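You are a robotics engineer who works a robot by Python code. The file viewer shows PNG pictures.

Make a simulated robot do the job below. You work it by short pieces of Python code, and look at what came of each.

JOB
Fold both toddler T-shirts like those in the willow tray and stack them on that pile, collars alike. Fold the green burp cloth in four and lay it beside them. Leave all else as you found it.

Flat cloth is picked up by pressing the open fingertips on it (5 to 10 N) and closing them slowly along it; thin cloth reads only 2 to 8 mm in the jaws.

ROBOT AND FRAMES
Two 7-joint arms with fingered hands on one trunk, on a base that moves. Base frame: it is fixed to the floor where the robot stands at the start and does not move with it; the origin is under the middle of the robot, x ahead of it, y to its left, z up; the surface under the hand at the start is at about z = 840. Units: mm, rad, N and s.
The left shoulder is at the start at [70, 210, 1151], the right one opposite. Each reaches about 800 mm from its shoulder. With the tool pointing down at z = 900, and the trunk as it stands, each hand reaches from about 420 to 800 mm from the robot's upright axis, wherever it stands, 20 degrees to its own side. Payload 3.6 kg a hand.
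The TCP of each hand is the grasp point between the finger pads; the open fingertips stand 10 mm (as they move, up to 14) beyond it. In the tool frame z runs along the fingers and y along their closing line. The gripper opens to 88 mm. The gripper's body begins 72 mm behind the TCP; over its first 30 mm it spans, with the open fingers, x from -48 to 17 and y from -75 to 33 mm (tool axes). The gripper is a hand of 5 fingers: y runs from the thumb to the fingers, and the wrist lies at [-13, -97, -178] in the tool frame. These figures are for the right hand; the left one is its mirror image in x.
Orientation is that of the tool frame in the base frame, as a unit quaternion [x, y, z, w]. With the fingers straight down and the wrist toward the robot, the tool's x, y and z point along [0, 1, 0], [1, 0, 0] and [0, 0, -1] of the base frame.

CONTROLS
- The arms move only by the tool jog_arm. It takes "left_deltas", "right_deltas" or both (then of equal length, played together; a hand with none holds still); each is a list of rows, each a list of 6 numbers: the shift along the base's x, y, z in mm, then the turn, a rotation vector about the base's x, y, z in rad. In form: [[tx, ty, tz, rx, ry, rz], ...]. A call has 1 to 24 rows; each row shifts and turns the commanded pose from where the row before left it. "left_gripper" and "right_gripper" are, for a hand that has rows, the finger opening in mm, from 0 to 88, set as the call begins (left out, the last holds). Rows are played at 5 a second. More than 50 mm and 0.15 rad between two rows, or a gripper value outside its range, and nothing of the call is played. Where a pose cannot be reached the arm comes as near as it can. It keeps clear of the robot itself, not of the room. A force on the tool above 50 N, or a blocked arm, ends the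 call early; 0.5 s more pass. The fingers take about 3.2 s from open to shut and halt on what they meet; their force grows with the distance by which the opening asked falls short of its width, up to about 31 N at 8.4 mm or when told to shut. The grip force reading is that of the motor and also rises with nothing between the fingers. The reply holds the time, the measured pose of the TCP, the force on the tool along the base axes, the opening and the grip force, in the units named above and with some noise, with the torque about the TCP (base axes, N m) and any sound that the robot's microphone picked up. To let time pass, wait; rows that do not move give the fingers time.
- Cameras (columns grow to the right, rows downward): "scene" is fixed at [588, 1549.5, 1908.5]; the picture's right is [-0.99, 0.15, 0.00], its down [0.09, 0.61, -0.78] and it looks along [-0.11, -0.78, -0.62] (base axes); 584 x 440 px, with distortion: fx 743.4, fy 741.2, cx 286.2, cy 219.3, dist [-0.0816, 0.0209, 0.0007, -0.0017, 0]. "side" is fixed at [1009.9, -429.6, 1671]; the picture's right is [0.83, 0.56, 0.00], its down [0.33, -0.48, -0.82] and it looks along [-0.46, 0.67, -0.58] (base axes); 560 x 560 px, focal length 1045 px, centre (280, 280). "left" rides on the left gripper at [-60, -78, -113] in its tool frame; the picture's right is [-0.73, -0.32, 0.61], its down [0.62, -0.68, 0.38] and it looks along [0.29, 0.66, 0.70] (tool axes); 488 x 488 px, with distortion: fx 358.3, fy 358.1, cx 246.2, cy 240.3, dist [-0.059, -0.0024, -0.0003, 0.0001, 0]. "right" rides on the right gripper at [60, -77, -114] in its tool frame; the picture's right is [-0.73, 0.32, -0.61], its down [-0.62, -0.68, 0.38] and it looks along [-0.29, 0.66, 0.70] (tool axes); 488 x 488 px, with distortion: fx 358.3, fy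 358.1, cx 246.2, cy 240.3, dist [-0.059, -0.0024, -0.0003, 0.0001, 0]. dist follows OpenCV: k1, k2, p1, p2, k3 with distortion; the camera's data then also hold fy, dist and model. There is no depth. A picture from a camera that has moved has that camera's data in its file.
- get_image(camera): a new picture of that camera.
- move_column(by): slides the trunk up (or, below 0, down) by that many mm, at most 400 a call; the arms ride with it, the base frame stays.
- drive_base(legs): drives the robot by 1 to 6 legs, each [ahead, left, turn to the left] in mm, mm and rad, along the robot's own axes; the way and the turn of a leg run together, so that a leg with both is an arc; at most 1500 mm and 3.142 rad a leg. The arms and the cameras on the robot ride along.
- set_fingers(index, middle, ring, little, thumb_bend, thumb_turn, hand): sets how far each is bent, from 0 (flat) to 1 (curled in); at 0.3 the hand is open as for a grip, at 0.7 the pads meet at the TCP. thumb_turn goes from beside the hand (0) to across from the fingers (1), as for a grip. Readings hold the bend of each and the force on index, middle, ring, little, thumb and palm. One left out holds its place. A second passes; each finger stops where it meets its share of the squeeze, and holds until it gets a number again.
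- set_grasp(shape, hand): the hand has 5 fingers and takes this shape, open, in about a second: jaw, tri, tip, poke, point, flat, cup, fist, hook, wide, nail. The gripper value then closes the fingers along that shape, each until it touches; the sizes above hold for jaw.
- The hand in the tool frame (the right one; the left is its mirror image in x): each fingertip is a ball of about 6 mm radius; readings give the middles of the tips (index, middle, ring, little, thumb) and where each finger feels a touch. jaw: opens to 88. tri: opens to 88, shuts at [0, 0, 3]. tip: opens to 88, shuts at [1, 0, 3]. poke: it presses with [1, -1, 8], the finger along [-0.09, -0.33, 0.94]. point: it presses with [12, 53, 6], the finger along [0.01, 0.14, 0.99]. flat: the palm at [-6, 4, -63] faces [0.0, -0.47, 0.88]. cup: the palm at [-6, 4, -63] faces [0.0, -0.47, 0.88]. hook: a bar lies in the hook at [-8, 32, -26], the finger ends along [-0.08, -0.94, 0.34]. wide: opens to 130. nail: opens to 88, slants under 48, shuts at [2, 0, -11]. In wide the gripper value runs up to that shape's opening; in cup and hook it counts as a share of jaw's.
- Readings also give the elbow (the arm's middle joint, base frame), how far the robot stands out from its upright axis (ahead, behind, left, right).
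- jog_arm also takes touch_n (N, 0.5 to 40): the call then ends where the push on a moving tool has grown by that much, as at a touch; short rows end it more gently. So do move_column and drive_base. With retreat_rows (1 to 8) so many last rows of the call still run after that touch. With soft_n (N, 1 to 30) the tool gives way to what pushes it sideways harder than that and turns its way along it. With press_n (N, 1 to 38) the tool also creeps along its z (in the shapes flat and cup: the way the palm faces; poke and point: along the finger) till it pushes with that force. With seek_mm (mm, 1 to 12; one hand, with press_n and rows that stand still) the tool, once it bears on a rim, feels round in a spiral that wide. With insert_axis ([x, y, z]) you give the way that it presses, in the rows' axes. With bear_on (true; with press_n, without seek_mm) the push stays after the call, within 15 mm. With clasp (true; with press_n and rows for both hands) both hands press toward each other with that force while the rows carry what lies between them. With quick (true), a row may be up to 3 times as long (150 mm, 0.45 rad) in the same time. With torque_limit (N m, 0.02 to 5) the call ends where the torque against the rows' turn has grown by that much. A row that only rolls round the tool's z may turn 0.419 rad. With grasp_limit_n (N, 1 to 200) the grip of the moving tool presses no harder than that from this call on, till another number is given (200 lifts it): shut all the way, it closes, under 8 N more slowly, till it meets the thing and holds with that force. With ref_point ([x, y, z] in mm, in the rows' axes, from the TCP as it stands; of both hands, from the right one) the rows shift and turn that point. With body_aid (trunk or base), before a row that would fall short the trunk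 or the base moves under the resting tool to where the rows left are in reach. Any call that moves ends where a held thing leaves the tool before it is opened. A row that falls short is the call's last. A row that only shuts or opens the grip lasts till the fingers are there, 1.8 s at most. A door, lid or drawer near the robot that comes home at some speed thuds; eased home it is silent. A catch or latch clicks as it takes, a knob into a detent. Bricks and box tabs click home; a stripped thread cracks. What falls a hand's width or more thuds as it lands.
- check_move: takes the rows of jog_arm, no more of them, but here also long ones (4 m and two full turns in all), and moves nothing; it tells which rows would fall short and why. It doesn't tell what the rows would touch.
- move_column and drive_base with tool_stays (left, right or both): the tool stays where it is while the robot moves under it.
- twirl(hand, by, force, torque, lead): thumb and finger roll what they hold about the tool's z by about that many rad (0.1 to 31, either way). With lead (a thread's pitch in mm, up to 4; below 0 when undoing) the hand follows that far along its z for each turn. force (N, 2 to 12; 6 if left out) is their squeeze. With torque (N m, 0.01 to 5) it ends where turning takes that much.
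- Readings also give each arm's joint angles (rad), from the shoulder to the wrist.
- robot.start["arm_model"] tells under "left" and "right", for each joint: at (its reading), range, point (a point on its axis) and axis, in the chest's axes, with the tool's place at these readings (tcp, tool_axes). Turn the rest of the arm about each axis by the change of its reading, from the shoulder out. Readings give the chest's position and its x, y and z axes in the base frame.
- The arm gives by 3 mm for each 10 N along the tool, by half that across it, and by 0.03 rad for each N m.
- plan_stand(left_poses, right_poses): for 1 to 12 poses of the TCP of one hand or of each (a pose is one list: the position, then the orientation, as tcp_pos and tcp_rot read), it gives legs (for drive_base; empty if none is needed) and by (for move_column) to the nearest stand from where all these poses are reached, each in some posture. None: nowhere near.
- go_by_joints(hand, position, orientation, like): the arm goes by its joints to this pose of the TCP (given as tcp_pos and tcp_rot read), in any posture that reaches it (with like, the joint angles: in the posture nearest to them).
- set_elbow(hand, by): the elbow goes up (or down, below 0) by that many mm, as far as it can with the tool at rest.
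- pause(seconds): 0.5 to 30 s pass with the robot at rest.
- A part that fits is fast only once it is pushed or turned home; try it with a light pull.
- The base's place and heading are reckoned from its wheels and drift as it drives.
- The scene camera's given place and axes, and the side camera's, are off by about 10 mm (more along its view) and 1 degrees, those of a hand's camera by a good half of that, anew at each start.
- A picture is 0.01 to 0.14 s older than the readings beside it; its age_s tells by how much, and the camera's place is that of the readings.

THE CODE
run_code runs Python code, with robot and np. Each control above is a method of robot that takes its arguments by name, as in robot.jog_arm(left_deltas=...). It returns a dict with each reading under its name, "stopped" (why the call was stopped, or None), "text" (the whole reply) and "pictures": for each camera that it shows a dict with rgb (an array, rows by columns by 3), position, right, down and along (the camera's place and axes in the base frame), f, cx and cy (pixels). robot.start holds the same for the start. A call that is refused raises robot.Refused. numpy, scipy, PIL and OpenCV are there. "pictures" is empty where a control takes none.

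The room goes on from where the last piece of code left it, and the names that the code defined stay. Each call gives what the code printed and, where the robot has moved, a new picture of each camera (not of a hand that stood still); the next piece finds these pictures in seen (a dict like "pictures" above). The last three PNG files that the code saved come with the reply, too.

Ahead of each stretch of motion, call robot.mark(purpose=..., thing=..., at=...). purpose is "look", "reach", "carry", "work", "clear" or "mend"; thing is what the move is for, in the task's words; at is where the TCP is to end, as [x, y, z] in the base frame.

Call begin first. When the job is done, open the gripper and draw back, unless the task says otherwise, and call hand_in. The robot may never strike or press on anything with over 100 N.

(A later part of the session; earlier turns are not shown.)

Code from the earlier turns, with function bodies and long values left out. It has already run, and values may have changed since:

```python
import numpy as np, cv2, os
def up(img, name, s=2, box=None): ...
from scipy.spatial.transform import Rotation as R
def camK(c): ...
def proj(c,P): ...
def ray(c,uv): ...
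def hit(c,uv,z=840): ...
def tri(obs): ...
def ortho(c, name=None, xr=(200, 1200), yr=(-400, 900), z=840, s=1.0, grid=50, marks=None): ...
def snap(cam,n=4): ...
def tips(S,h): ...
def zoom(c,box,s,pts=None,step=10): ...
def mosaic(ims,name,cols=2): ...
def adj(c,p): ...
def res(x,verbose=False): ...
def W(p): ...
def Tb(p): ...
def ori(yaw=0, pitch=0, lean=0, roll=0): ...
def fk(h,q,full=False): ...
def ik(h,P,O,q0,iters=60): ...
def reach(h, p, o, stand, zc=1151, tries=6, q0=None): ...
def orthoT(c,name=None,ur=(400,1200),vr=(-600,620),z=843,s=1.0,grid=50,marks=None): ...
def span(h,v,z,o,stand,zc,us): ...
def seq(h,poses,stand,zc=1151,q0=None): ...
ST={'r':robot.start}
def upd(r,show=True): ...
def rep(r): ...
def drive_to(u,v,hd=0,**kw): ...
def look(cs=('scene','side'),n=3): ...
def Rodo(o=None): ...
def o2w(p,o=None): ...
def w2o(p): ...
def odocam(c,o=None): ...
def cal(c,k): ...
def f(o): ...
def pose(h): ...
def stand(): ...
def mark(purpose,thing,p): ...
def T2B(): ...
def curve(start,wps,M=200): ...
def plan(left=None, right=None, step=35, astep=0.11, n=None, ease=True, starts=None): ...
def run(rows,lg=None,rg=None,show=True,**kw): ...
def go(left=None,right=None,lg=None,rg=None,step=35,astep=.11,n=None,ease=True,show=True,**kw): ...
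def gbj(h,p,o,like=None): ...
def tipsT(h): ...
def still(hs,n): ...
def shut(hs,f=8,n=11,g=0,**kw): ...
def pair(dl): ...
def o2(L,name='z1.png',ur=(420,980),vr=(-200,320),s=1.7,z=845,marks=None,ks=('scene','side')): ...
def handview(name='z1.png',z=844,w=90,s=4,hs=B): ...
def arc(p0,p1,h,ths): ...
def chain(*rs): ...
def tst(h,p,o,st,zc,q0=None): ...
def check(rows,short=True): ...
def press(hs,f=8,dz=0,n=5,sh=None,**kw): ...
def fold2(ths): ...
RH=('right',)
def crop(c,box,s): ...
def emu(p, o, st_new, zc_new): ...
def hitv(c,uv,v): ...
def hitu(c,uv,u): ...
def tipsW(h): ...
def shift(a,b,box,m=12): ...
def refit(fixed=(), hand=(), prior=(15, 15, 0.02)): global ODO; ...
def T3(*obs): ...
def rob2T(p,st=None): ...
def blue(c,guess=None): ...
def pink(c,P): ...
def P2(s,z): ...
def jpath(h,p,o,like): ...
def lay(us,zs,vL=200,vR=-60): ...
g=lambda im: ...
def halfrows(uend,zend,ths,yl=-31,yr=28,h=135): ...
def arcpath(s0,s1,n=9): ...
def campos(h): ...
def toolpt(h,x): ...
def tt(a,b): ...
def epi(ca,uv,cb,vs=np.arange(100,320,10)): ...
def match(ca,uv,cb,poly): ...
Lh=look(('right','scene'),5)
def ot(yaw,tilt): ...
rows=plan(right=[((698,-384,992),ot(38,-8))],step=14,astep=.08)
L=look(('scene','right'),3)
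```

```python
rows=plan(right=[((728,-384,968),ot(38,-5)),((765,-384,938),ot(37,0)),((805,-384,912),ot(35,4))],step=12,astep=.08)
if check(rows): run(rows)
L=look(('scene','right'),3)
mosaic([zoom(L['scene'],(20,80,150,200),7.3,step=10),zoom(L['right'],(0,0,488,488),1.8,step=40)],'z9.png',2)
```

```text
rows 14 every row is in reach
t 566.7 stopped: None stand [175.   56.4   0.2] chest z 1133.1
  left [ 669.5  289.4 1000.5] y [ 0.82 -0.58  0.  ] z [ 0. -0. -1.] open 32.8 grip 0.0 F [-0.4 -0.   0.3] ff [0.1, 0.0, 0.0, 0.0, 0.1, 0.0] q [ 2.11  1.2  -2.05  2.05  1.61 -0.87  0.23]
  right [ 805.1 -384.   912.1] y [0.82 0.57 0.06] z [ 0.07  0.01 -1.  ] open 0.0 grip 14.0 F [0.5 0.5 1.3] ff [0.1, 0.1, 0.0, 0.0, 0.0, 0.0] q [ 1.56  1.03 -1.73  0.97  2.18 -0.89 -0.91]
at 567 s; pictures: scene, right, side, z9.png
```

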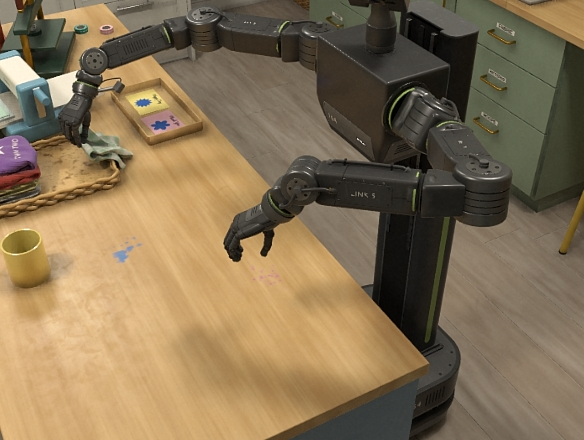

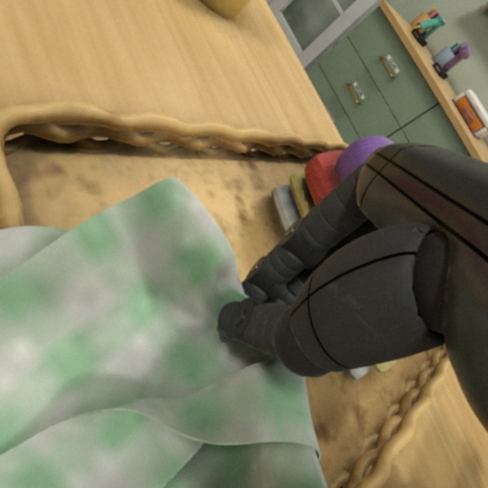

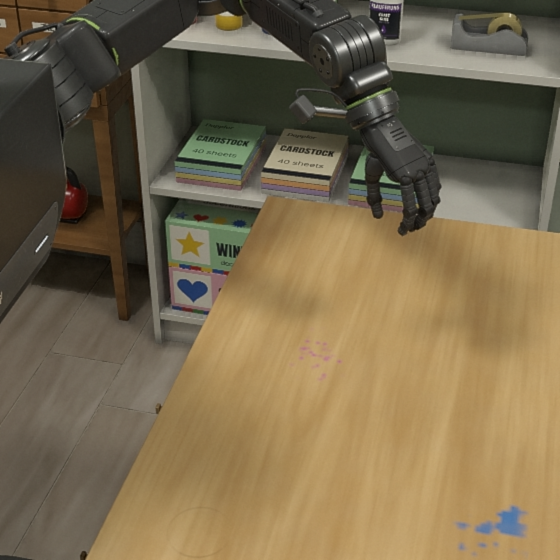

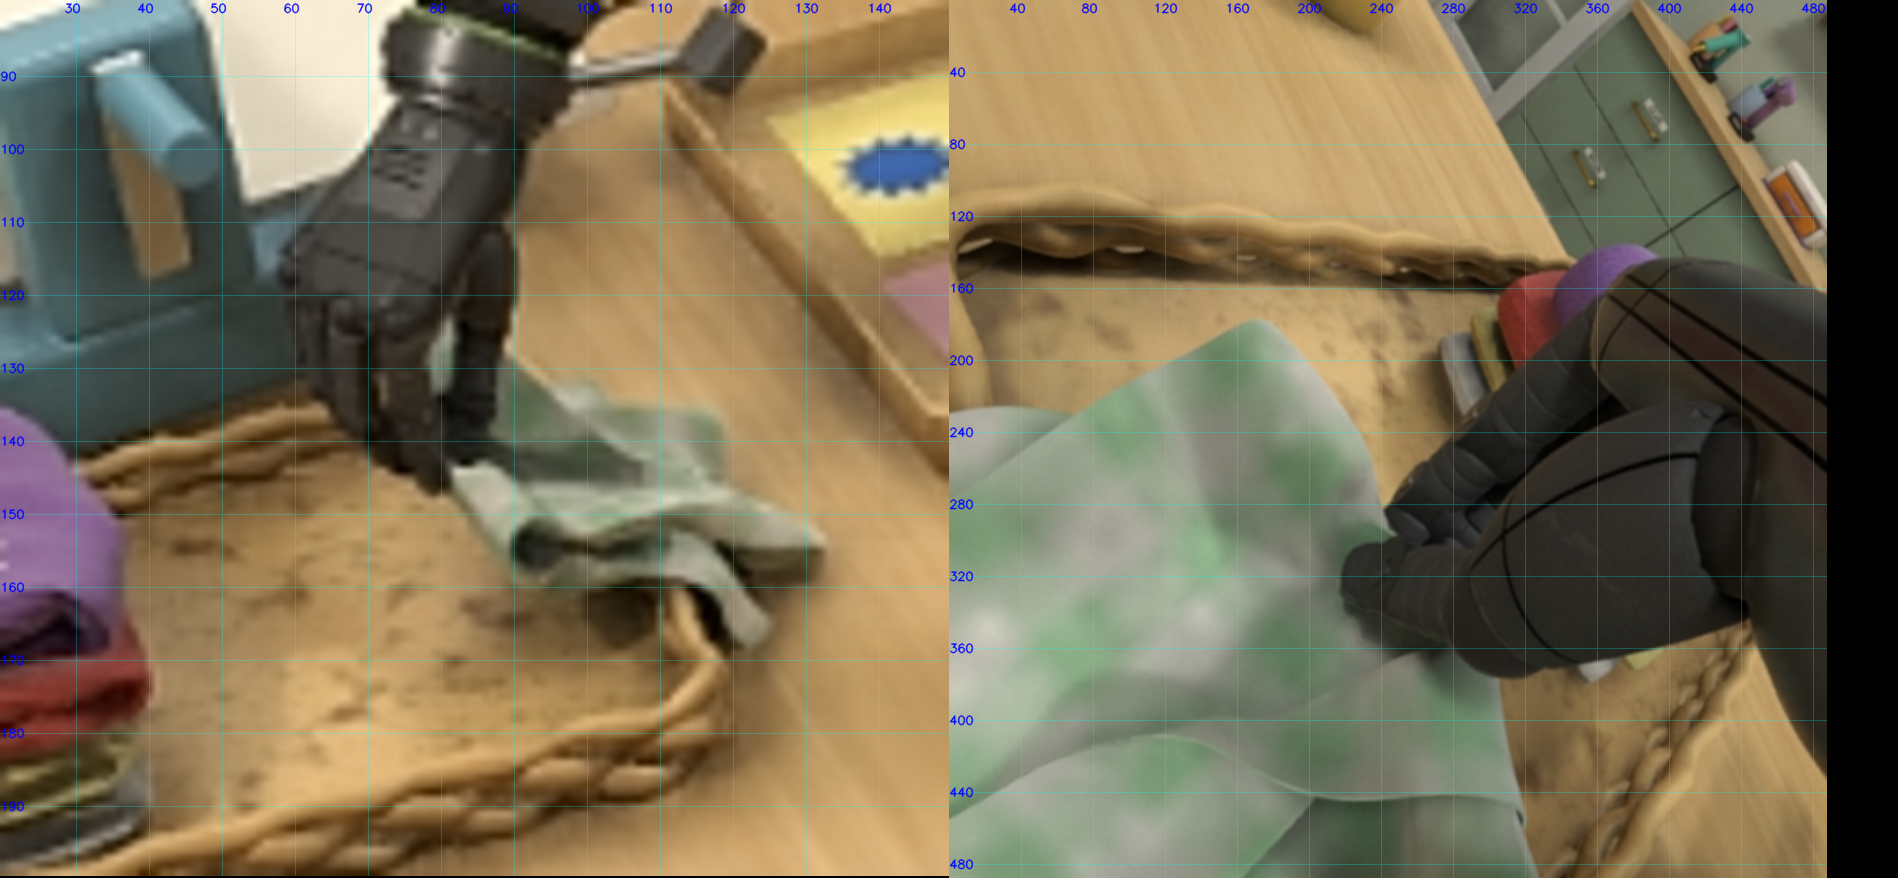

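```python
print('ridge right end',T3((L['scene'],(80,125)),(L['right'],(316,450))))
print('ridge left end',T3((L['scene'],(92,153)),(L['right'],(170,178))))
for uv in [(200,441),(160,420),(120,408),(60,425),(5,452)]:
    print(uv,match(L['right'],uv,L['scene'],[(80,125),(89,128),(100,136),(110,143),(118,147),(132,153)]))
for z in (860,880,900): print(z,Tb(hit(L['scene'],[(132,154),(123,167),(118,136),(100,132)],z)).round().tolist())
Lh=look(('right','scene'),5)
mosaic([zoom(Lh['scene'],(65,112,145,175),14,step=10),zoom(Lh['right'],(0,160,340,488),2.7,step=40)],'z8.png',2)
```

```text
ridge right end ([788.0, -429.0, 933.0], [0.1, 0.1])
ridge left end ([795.0, -321.0, 912.0], [0.6, 0.6])
(200, 441) (0.7, array([ 762., -410.,  917.]), array([ 93., 131.]))
(160, 420) (0.7, array([ 756., -400.,  912.]), array([ 97., 134.]))
(120, 408) (0.5, array([ 748., -391.,  904.]), array([102., 137.]))
(60, 425) (0.1, array([ 736., -389.,  890.]), array([107., 141.]))
(5, 452) (0.1, array([ 723., -390.,  875.]), array([113., 144.]))
860 [[690.0, -345.0, 860.0], [730.0, -301.0, 860.0], [692.0, -447.0, 860.0], [727.0, -491.0, 860.0]]
880 [[698.0, -315.0, 880.0], [737.0, -271.0, 880.0], [700.0, -415.0, 880.0], [735.0, -458.0, 880.0]]
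900 [[706.0, -285.0, 900.0], [745.0, -242.0, 900.0], [708.0, -383.0, 900.0], [742.0, -425.0, 900.0]]
at 567 s; pictures: none, as the robot has not moved
```

View /workdir/runs/start0/z8.png

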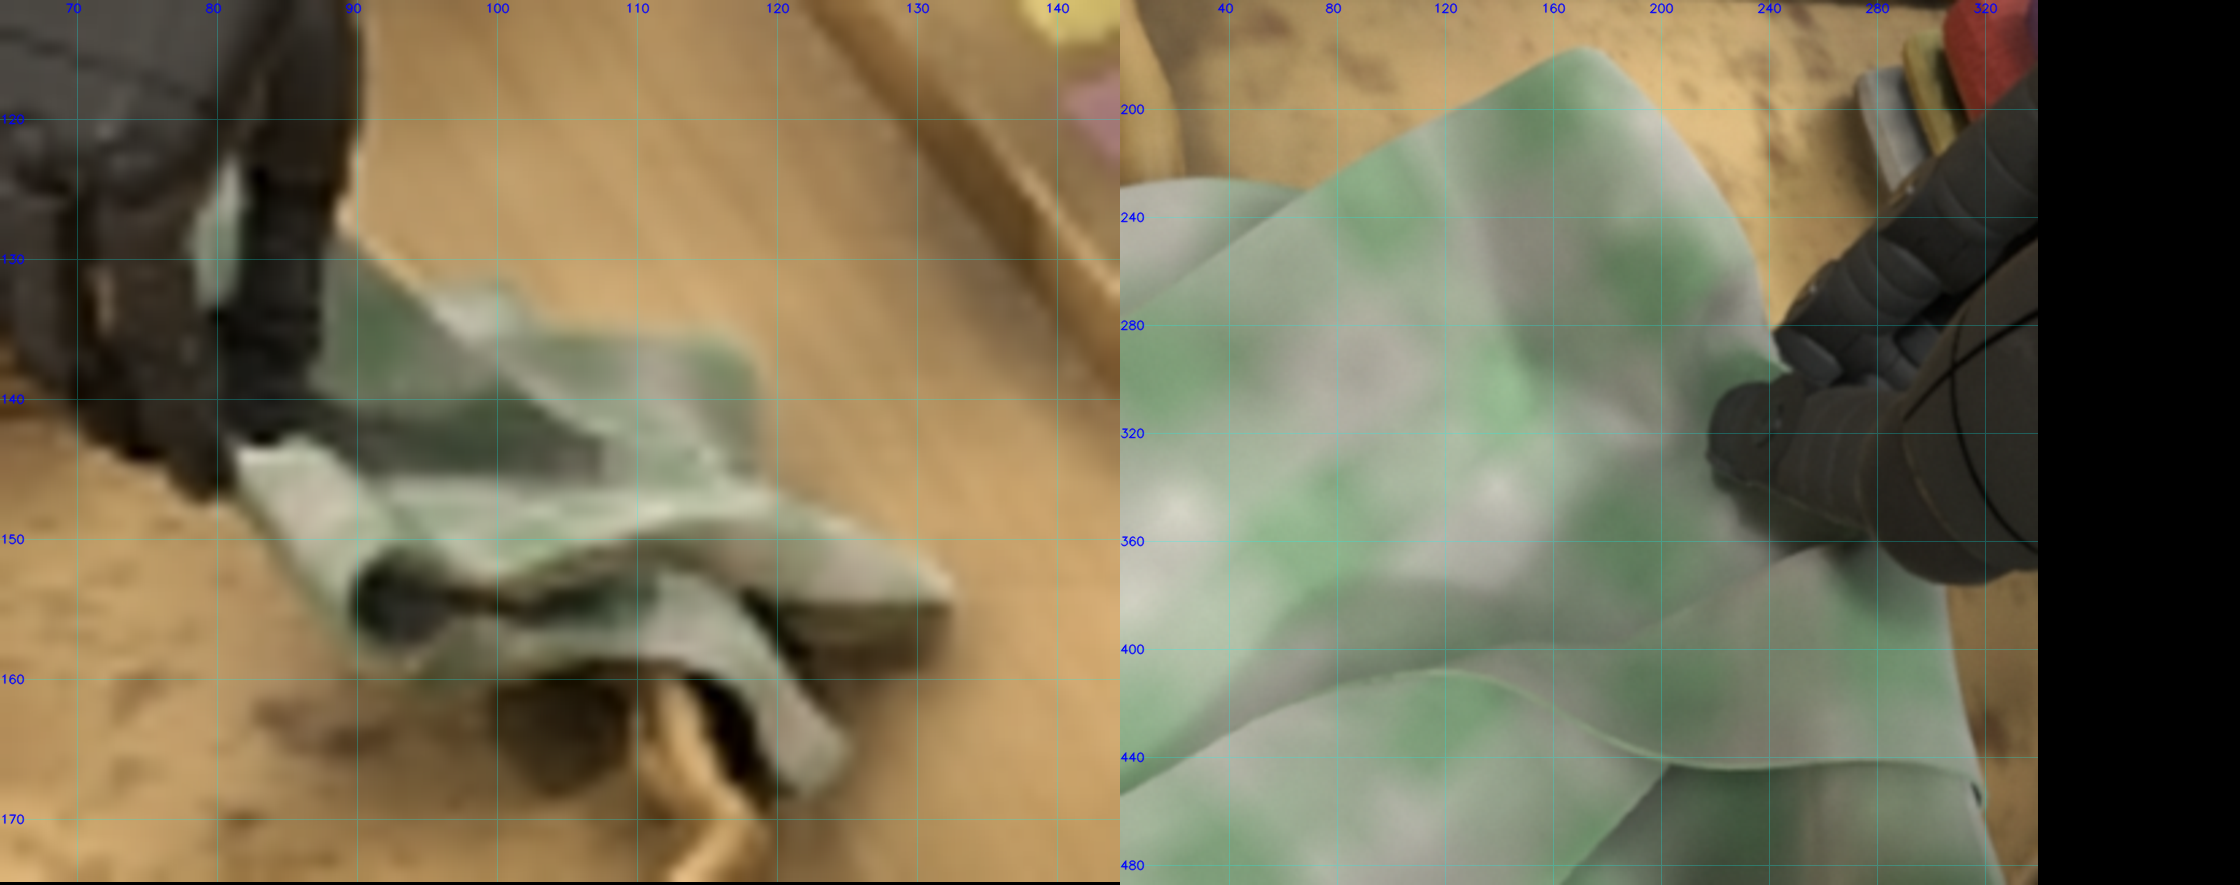

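```python
rows=plan(right=[((838,-384,895),ot(32,9)),((863,-384,877),ot(29,12)),((880,-384,866),ot(27,14))],step=11,astep=.06)
if check(rows): run(rows)
L=look(('scene','right'),3)
mosaic([zoom(L['scene'],(0,90,130,210),7.3,step=10),zoom(L['right'],(0,0,488,488),1.8,step=40)],'z9.png',2)
```

```text
rows 11 every row is in reach
t 569.5 stopped: None stand [175.   56.4   0.2] chest z 1133.1
  left [ 669.4  289.5 1000.5] y [ 0.82 -0.58  0.  ] z [ 0. -0. -1.] open 32.8 grip 0.0 F [-0.2 -0.   0.3] ff [0.0, 0.1, 0.0, 0.1, 0.0, 0.0] q [ 2.11  1.2  -2.05  2.05  1.61 -0.87  0.23]
  right [ 880.5 -384.   866.4] y [0.86 0.46 0.21] z [ 0.24 -0.01 -0.97] open 0.0 grip 14.1 F [-1.1  0.8  1.3] ff [0.0, 0.1, 0.1, 0.0, 0.0, 0.1] q [ 1.35  0.77 -1.54  0.54  2.3  -0.72 -1.13]
at 570 s; pictures: scene, right, side, z9.png
```

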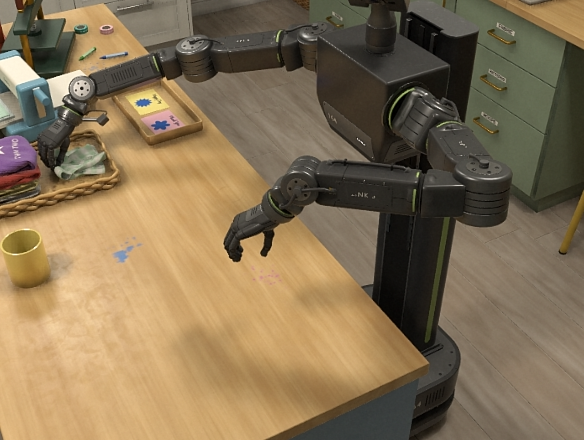

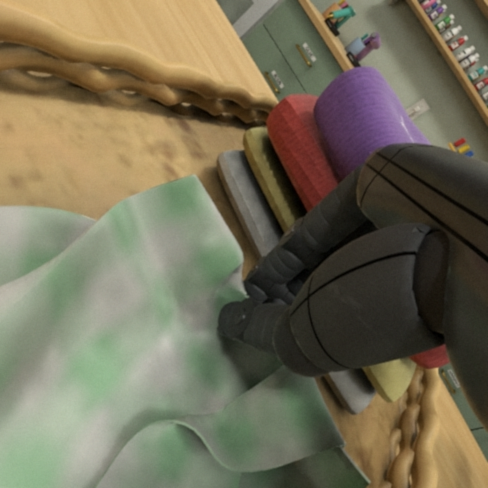

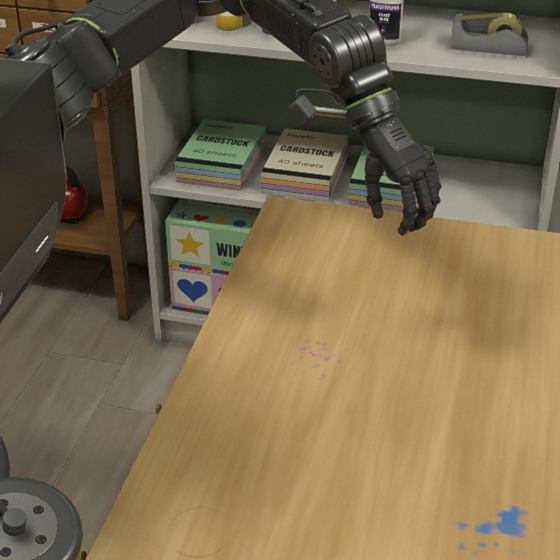

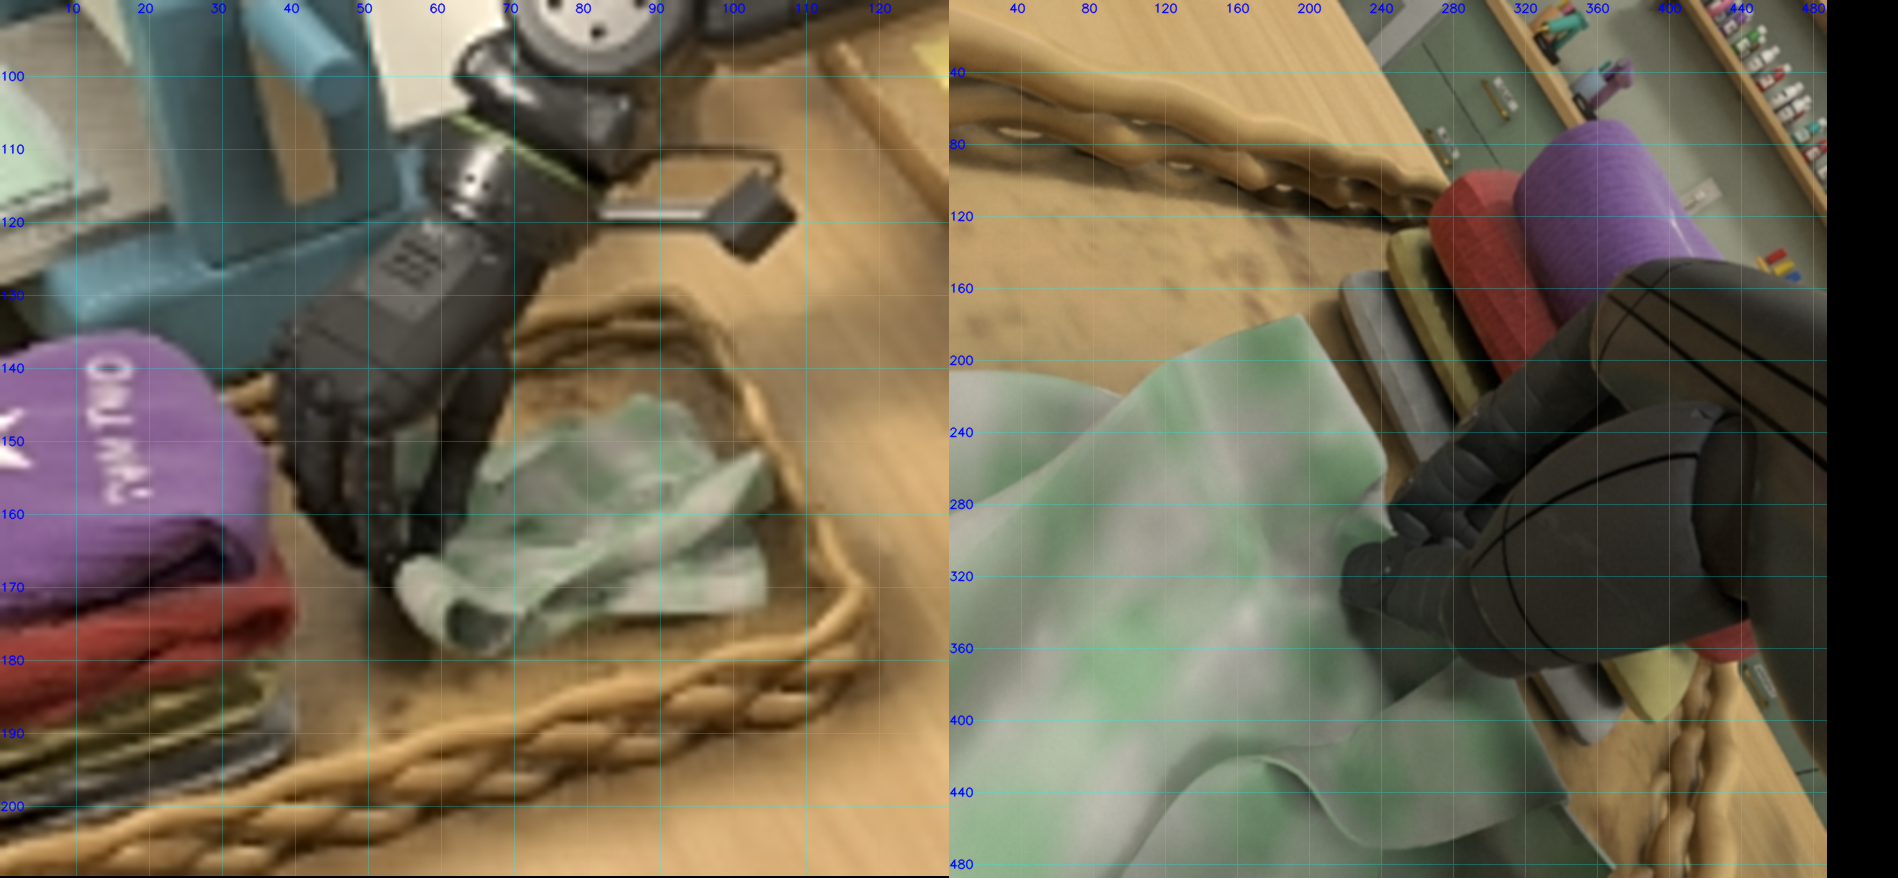

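```python
mark('clear','green burp cloth',(800,-384,1010))
r=shut(RH,0,5,g=24)
rows=plan(right=[((884,-384,880),ot(27,14)),((878,-384,912),ot(25,14))],step=10,astep=.06)
if check(rows): run(rows)
L=look(('scene','right'),3)
mosaic([zoom(L['scene'],(0,90,130,210),7.3,step=10),zoom(L['right'],(0,0,488,488),1.8,step=40)],'z9.png',2)
```

```text
t 571.3 stopped: None stand [175.   56.4   0.2] chest z 1133.1
  left [ 669.6  289.6 1000.4] y [ 0.82 -0.58  0.  ] z [ 0. -0. -1.] open 32.8 grip 0.1 F [-0.2 -0.2  0.3] ff [0.1, 0.0, 0.0, 0.0, 0.0, 0.1] q [ 2.11  1.2  -2.05  2.05  1.61 -0.87  0.23]
  right [ 880.7 -384.1  866.2] y [0.86 0.46 0.21] z [ 0.24 -0.01 -0.97] open 25.0 grip 0.0 F [-0.8  1.1  1. ] ff [0.1, 0.0, 0.1, 0.0, 0.1, 0.0] q [ 1.35  0.77 -1.54  0.54  2.3  -0.72 -1.13]
rows 7 every row is in reach
t 573.1 stopped: None stand [175.   56.4   0.2] chest z 1132.1
  left [ 669.5  289.5 1000.5] y [ 0.82 -0.58  0.  ] z [ 0. -0. -1.] open 32.8 grip 0.0 F [-0.4  0.1  0.5] ff [0.1, 0.1, 0.0, 0.0, 0.0, 0.0] q [ 2.12  1.2  -2.05  2.05  1.61 -0.87  0.23]
  right [ 877.9 -383.6  911.5] y [0.88 0.42 0.22] z [ 0.24  0.01 -0.97] open 25.0 grip 0.0 F [-0.3  0.4  0.2] ff [0.0, 0.0, 0.0, 0.0, 0.0, 0.1] q [ 1.49  0.86 -1.7   0.72  2.28 -0.68 -0.95]
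at 573 s; pictures: scene, right, side, z9.png
```

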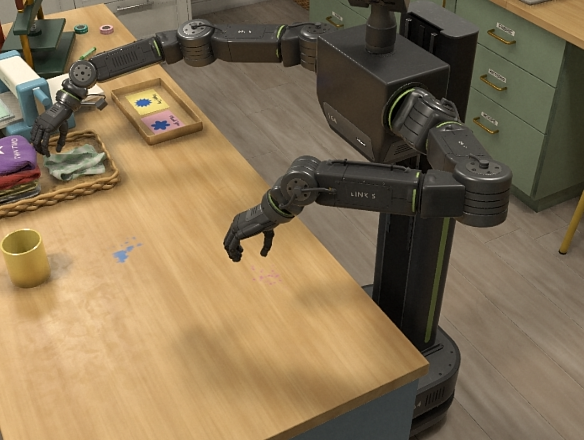

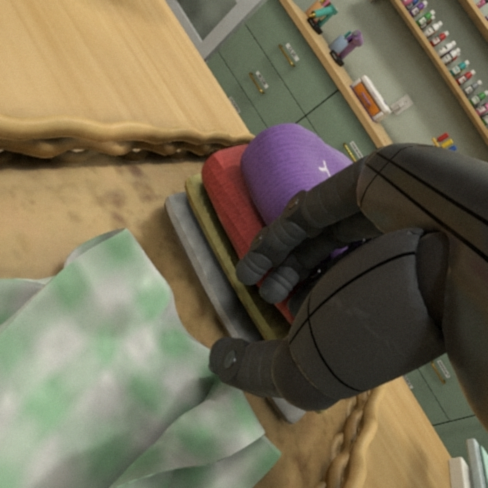

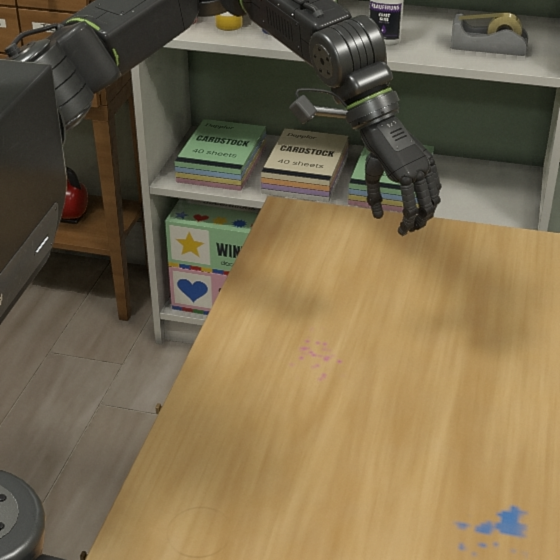

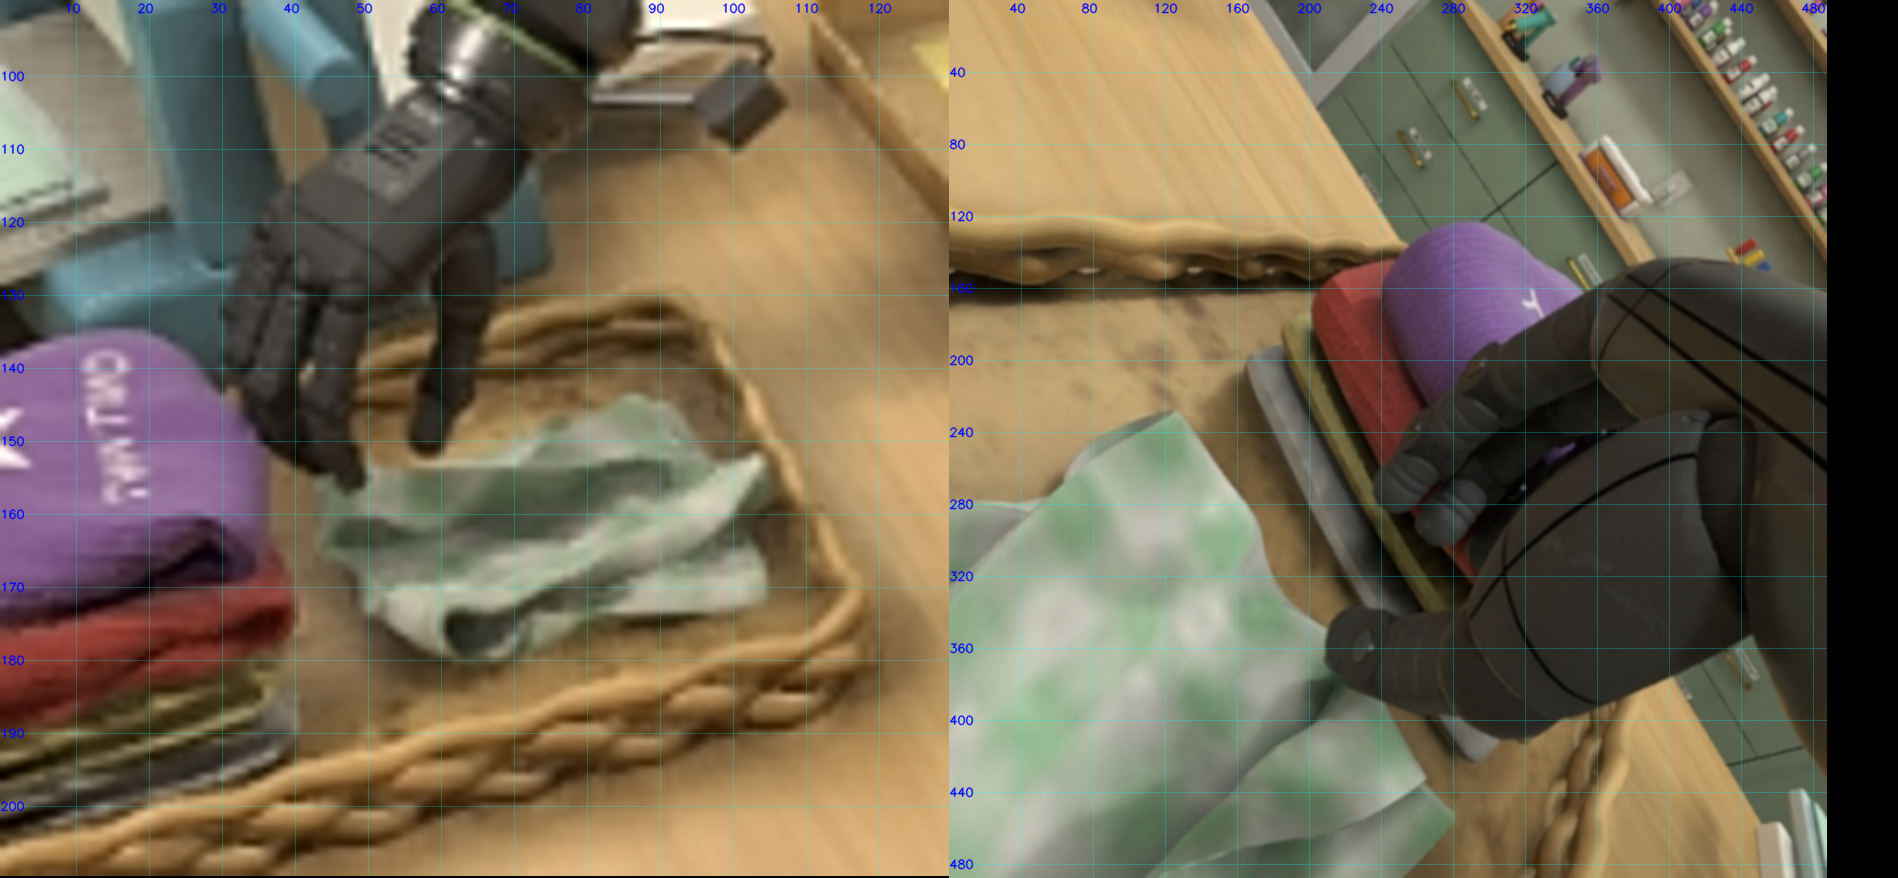

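```python
mark('clear','green burp cloth',(775,-425,990))
rows=plan(right=[((845,-395,955),ot(20,8)),((775,-425,990),ot(10,-8))],step=25,astep=.09)
if check(rows): run(rows,rg=30)
L=look(('scene','right'),4)
mosaic([zoom(L['scene'],(20,115,130,200),8.5,step=10),zoom(L['right'],(0,60,340,400),2.7,step=40),orthoT(L['right'],None,(730,950),(-510,-260),855,3.6,20)],'z9.png',2)
```

```text
rows 9 every row is in reach
t 576.0 stopped: None stand [175.   56.4   0.2] chest z 1132.8
  left [ 669.6  289.3 1000.4] y [ 0.82 -0.58  0.  ] z [ 0. -0. -1.] open 32.8 grip 0.0 F [-0.3  0.1  0.2] ff [0.0, 0.0, 0.2, 0.0, 0.0, 0.0] q [ 2.11  1.2  -2.05  2.05  1.61 -0.87  0.23]
  right [ 774.6 -425.   990.1] y [ 0.98  0.17 -0.14] z [-0.14 -0.   -0.99] open 29.6 grip 0.2 F [0.8 0.1 1.4] ff [0.0, 0.1, 0.0, 0.0, 0.1, 0.1] q [ 1.94  1.06 -2.03  1.05  1.93 -1.06 -0.26]
at 576 s; pictures: scene, right, side, z9.png
```

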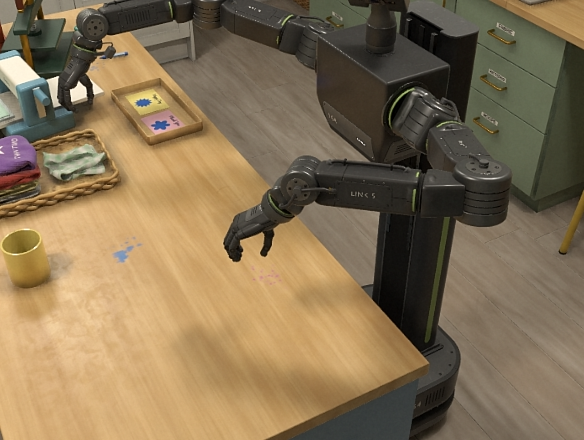

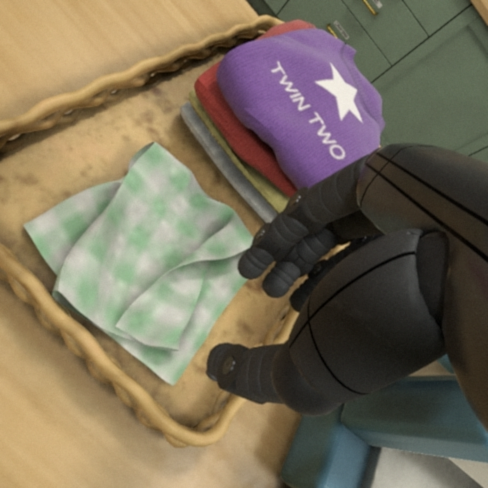

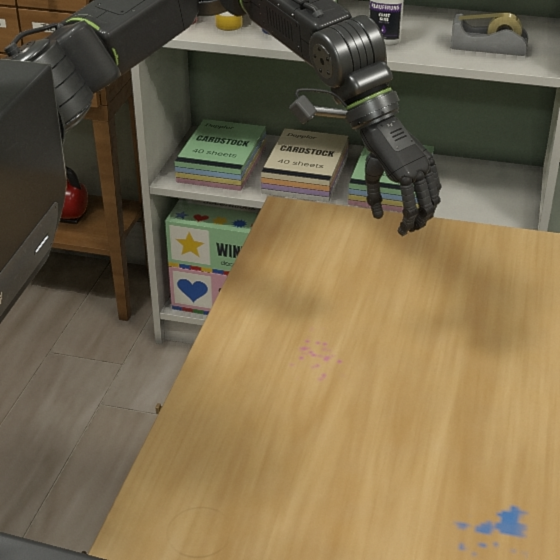

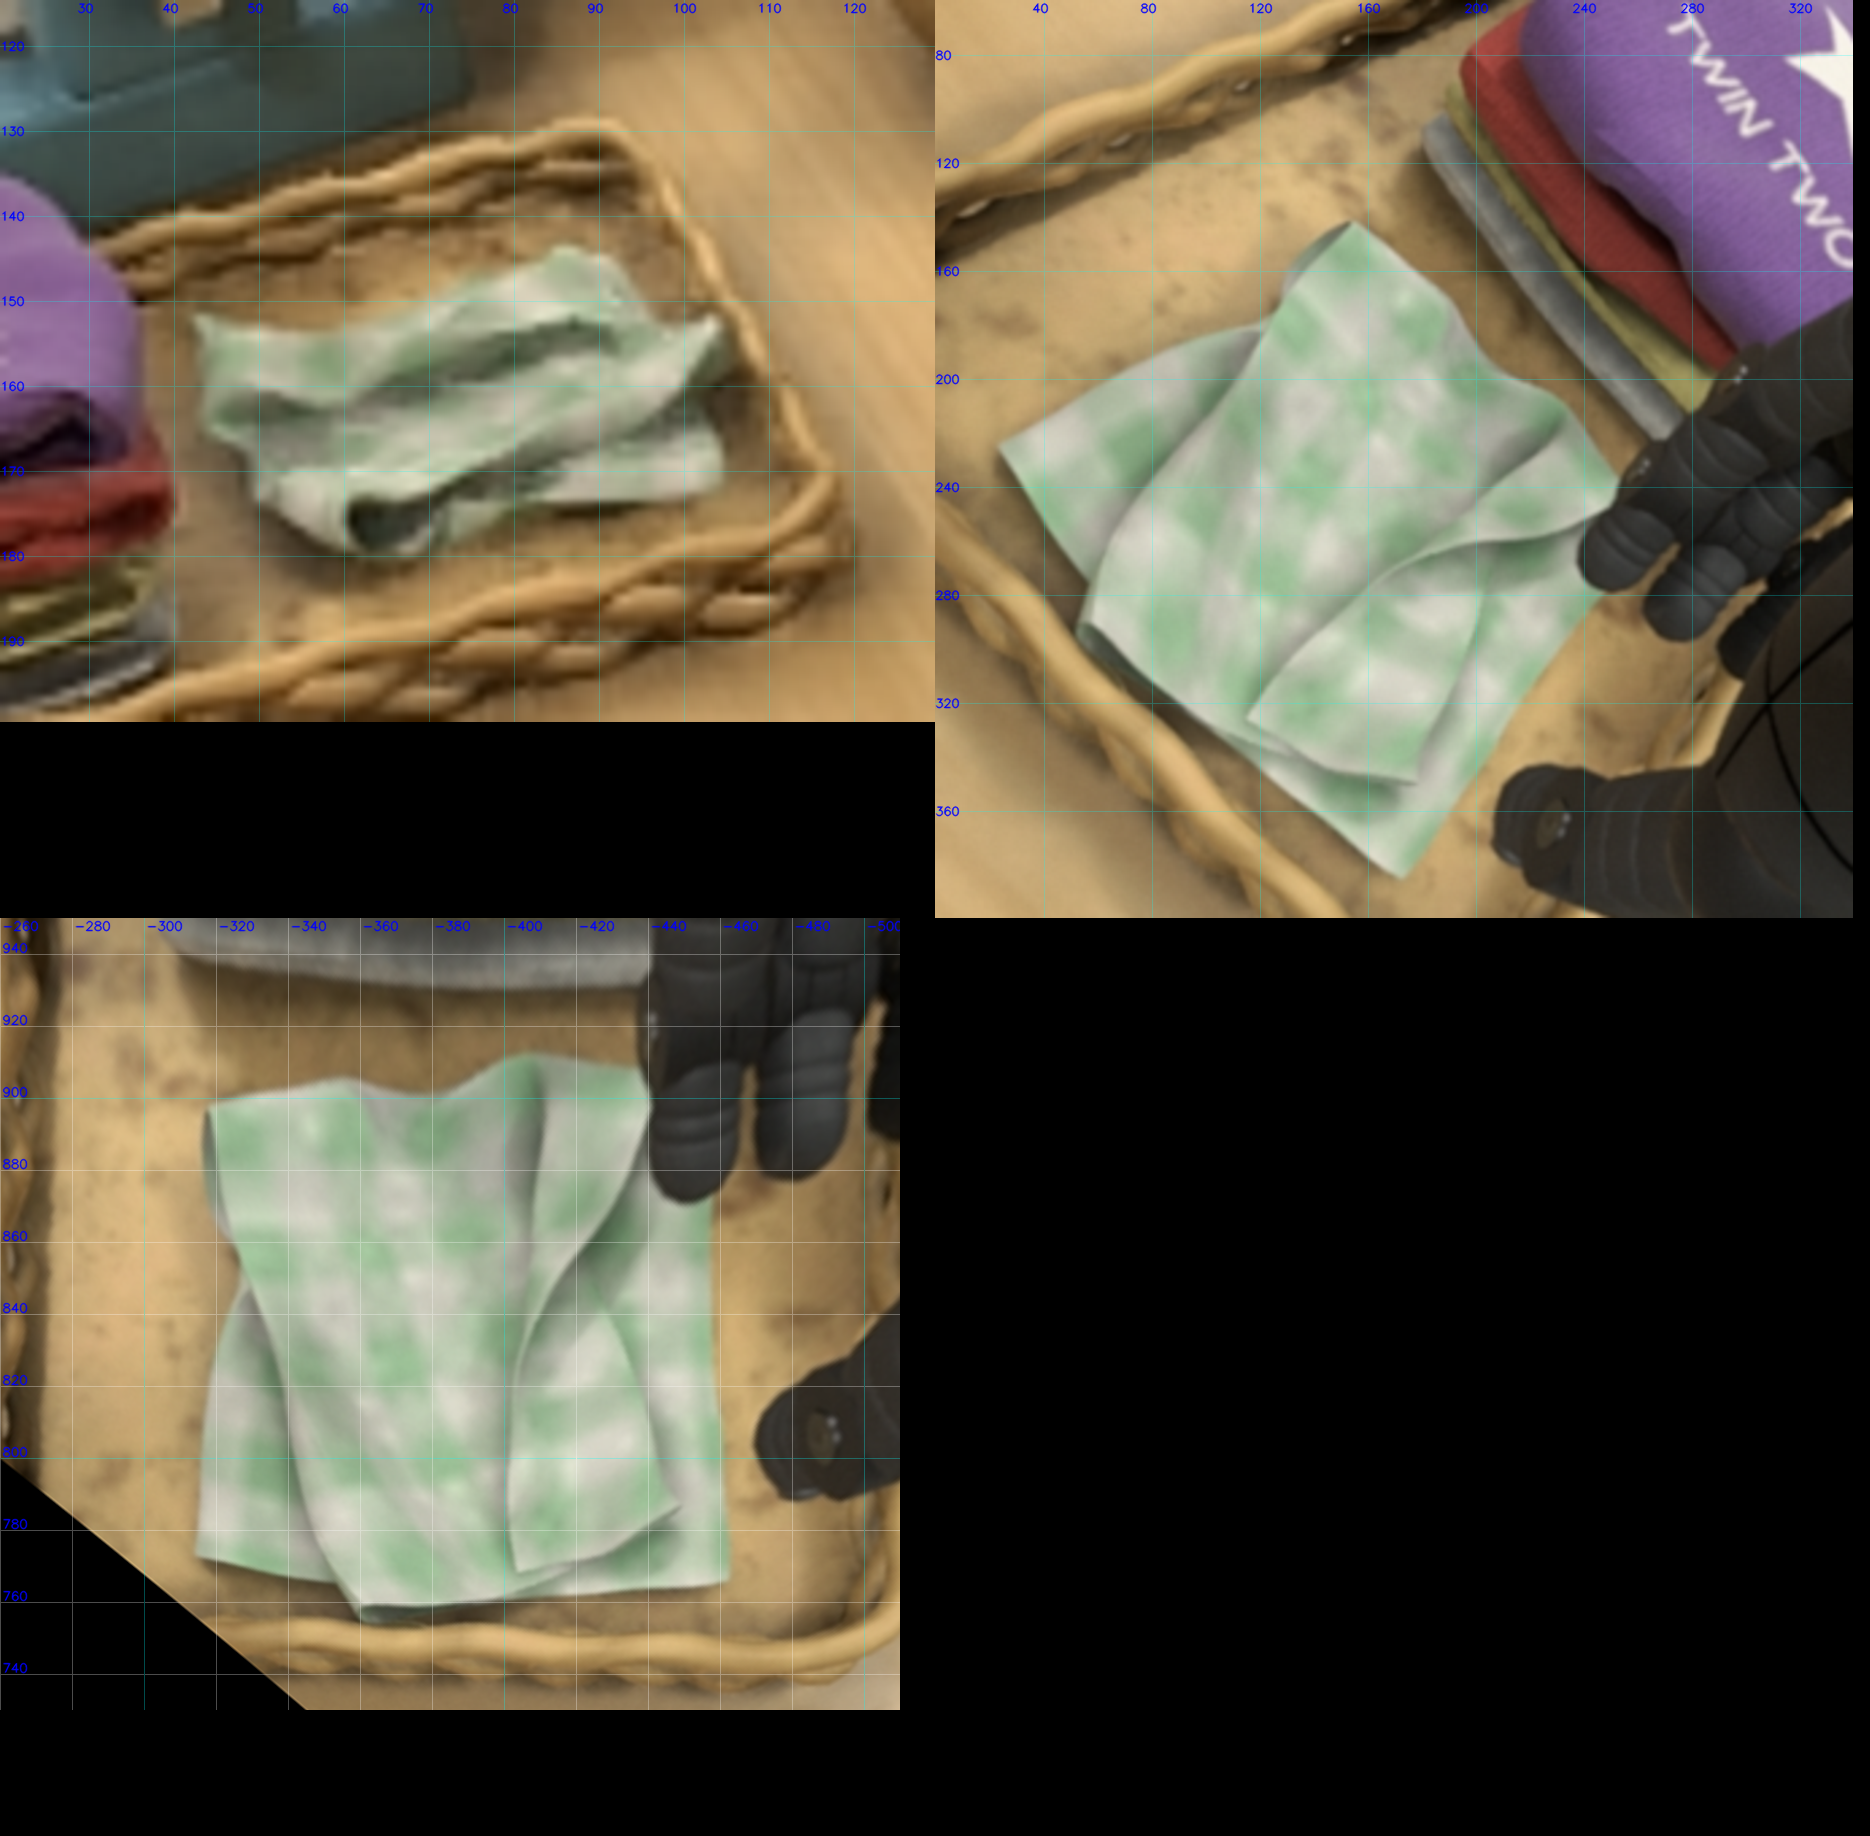

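```python
L=look(('scene','right'),8); LA=L
def sharp(im,s=3,a=1.2):
    b=cv2.GaussianBlur(im,(0,0),s); return np.clip(im.astype(float)*(1+a)-a*b,0,255).astype(np.uint8)
mosaic([sharp(zoom(L['right'],(95,195,275,395),5.5,step=40),7),sharp(zoom(L['scene'],(38,135,112,185),14,step=20),14)],'z8.png',2)
```

```text
at 576 s; pictures: none, as the robot has not moved
```

View /workdir/runs/start0/z8.png

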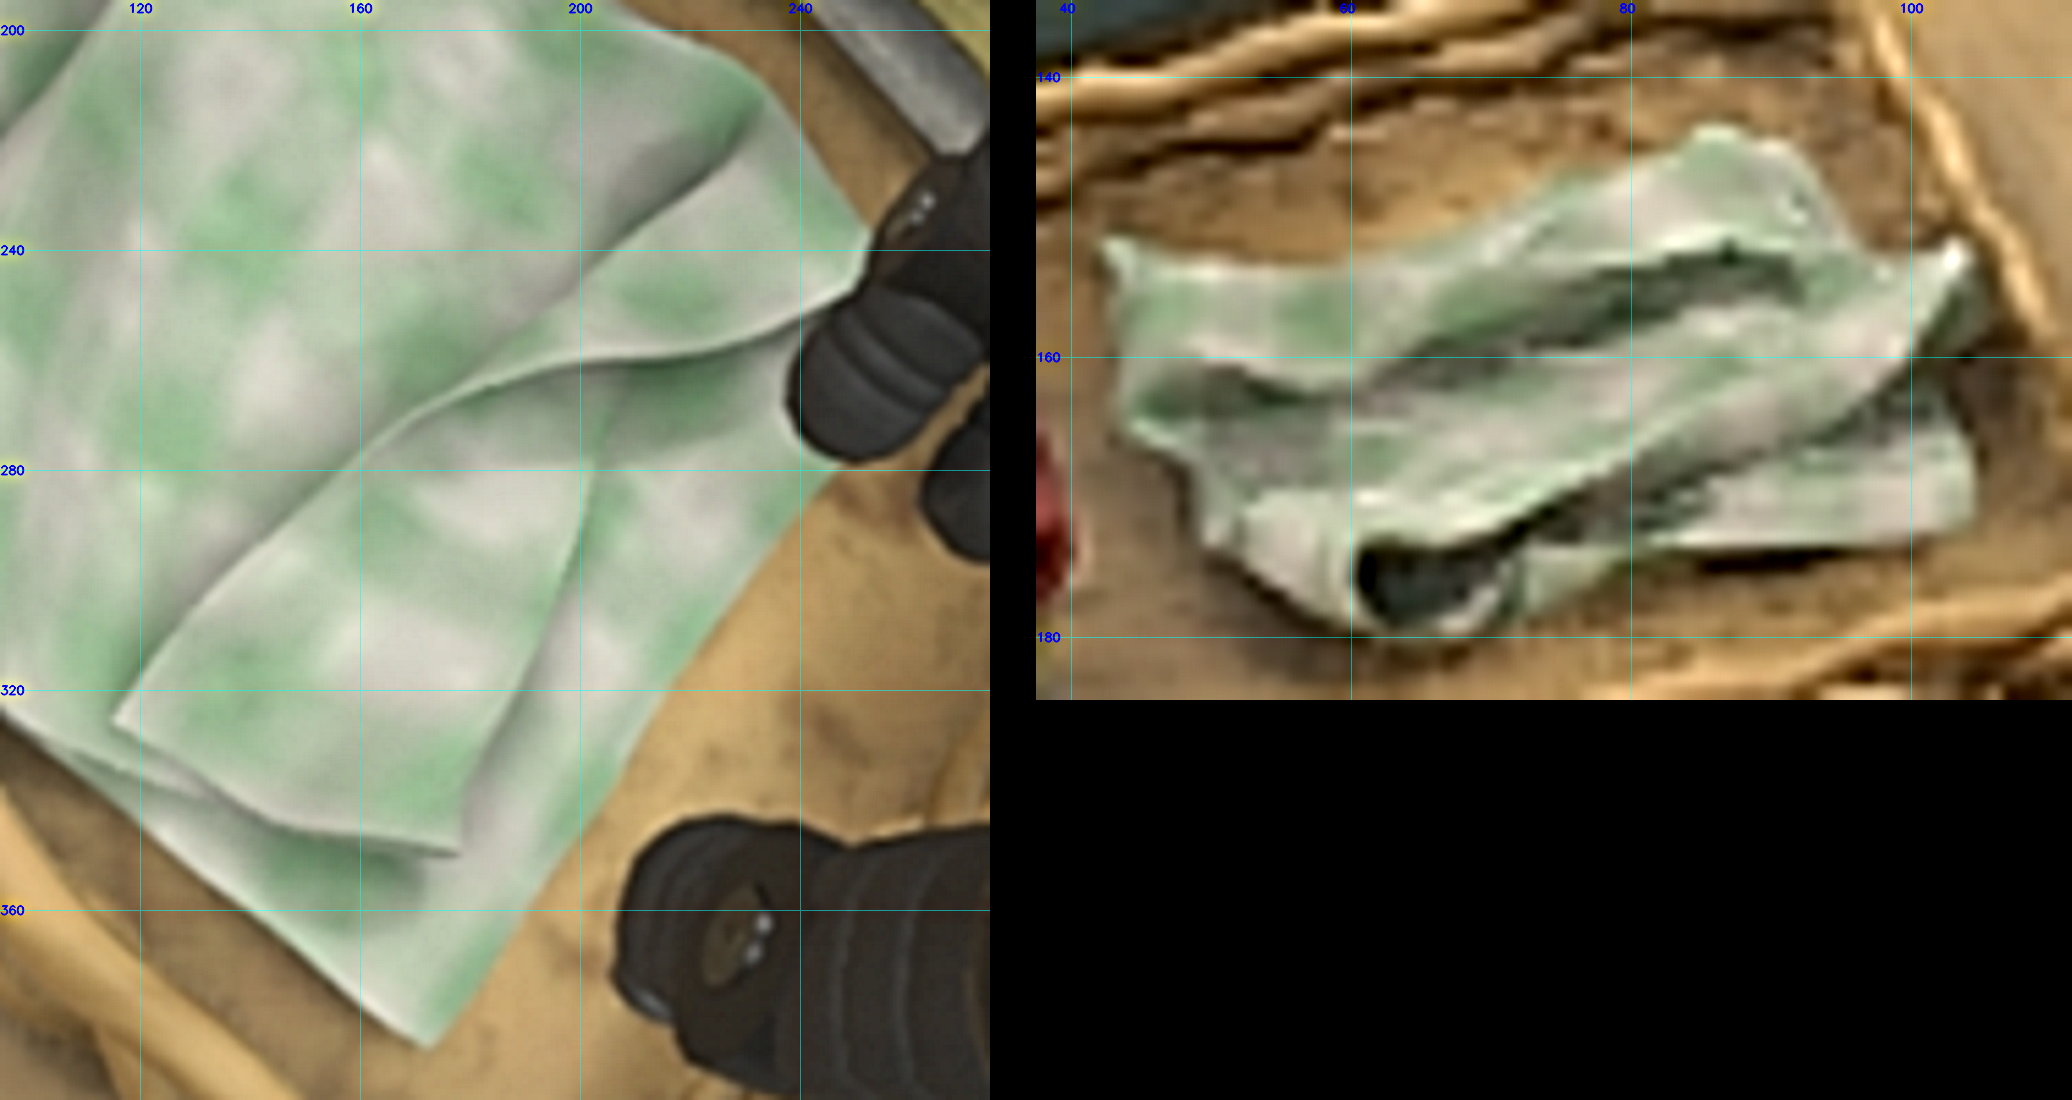

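```python
S,Rr=L['scene'],L['right']
print('top crease corner',T3((S,(103.5,152.5)),(Rr,(58,291))))
print('bottom crease corner',T3((S,(104.5,171)),(Rr,(24,224))))
print('dogear corner',match(Rr,(115,325),S,[(85,152),(92,153),(93,156),(96,152)]))
print('fold end',match(Rr,(178,350),S,[(84,144),(88,145),(92,146),(94,150)]))
print('flat corner',match(Rr,(172,385),S,[(78,146),(84,144),(88,144)]))
print('ridge left',T3((S,(61,173)),(Rr,(154,142))))
for uv in [(190,262),(160,278),(135,302)]: print('edge',uv,match(Rr,uv,S,[(50,160),(58,162),(64,159),(75,155),(87,152),(92,153)]))
for uv in [(118,186),(95,216),(70,252)]: print('crease',uv,match(Rr,uv,S,[(68,173),(75,170),(85,165),(95,160),(103,152)]))
mosaic([sharp(zoom(L['right'],(10,130,190,395),4.2,step=40),6)],'z8.png',1)
```

```text
top crease corner ([756.0, -363.0, 876.0], [1.2, 1.2])
bottom crease corner ([774.0, -314.0, 855.0], [0.3, 0.3])
dogear corner (0.1, array([ 768., -403.,  858.]), array([ 96., 152.]))
fold end (0.1, array([ 784., -447.,  864.]), array([ 84., 144.]))
flat corner (1.7, array([ 769., -465.,  849.]), array([ 88., 144.]))
ridge left ([878.0, -324.0, 880.0], [0.3, 0.3])
edge (190, 262) (0.4, array([ 841., -411.,  861.]), array([ 67., 158.]))
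edge (160, 278) (0.1, array([ 810., -402.,  868.]), array([ 79., 154.]))
edge (135, 302) (0.2, array([ 786., -401.,  866.]), array([ 88., 152.]))
crease (118, 186) (0.0, array([ 834., -333.,  872.]), array([ 78., 169.]))
crease (95, 216) (0.2, array([ 806., -341.,  873.]), array([ 88., 164.]))
crease (70, 252) (0.2, array([ 776., -350.,  877.]), array([ 98., 157.]))
at 576 s; pictures: z8.png
```

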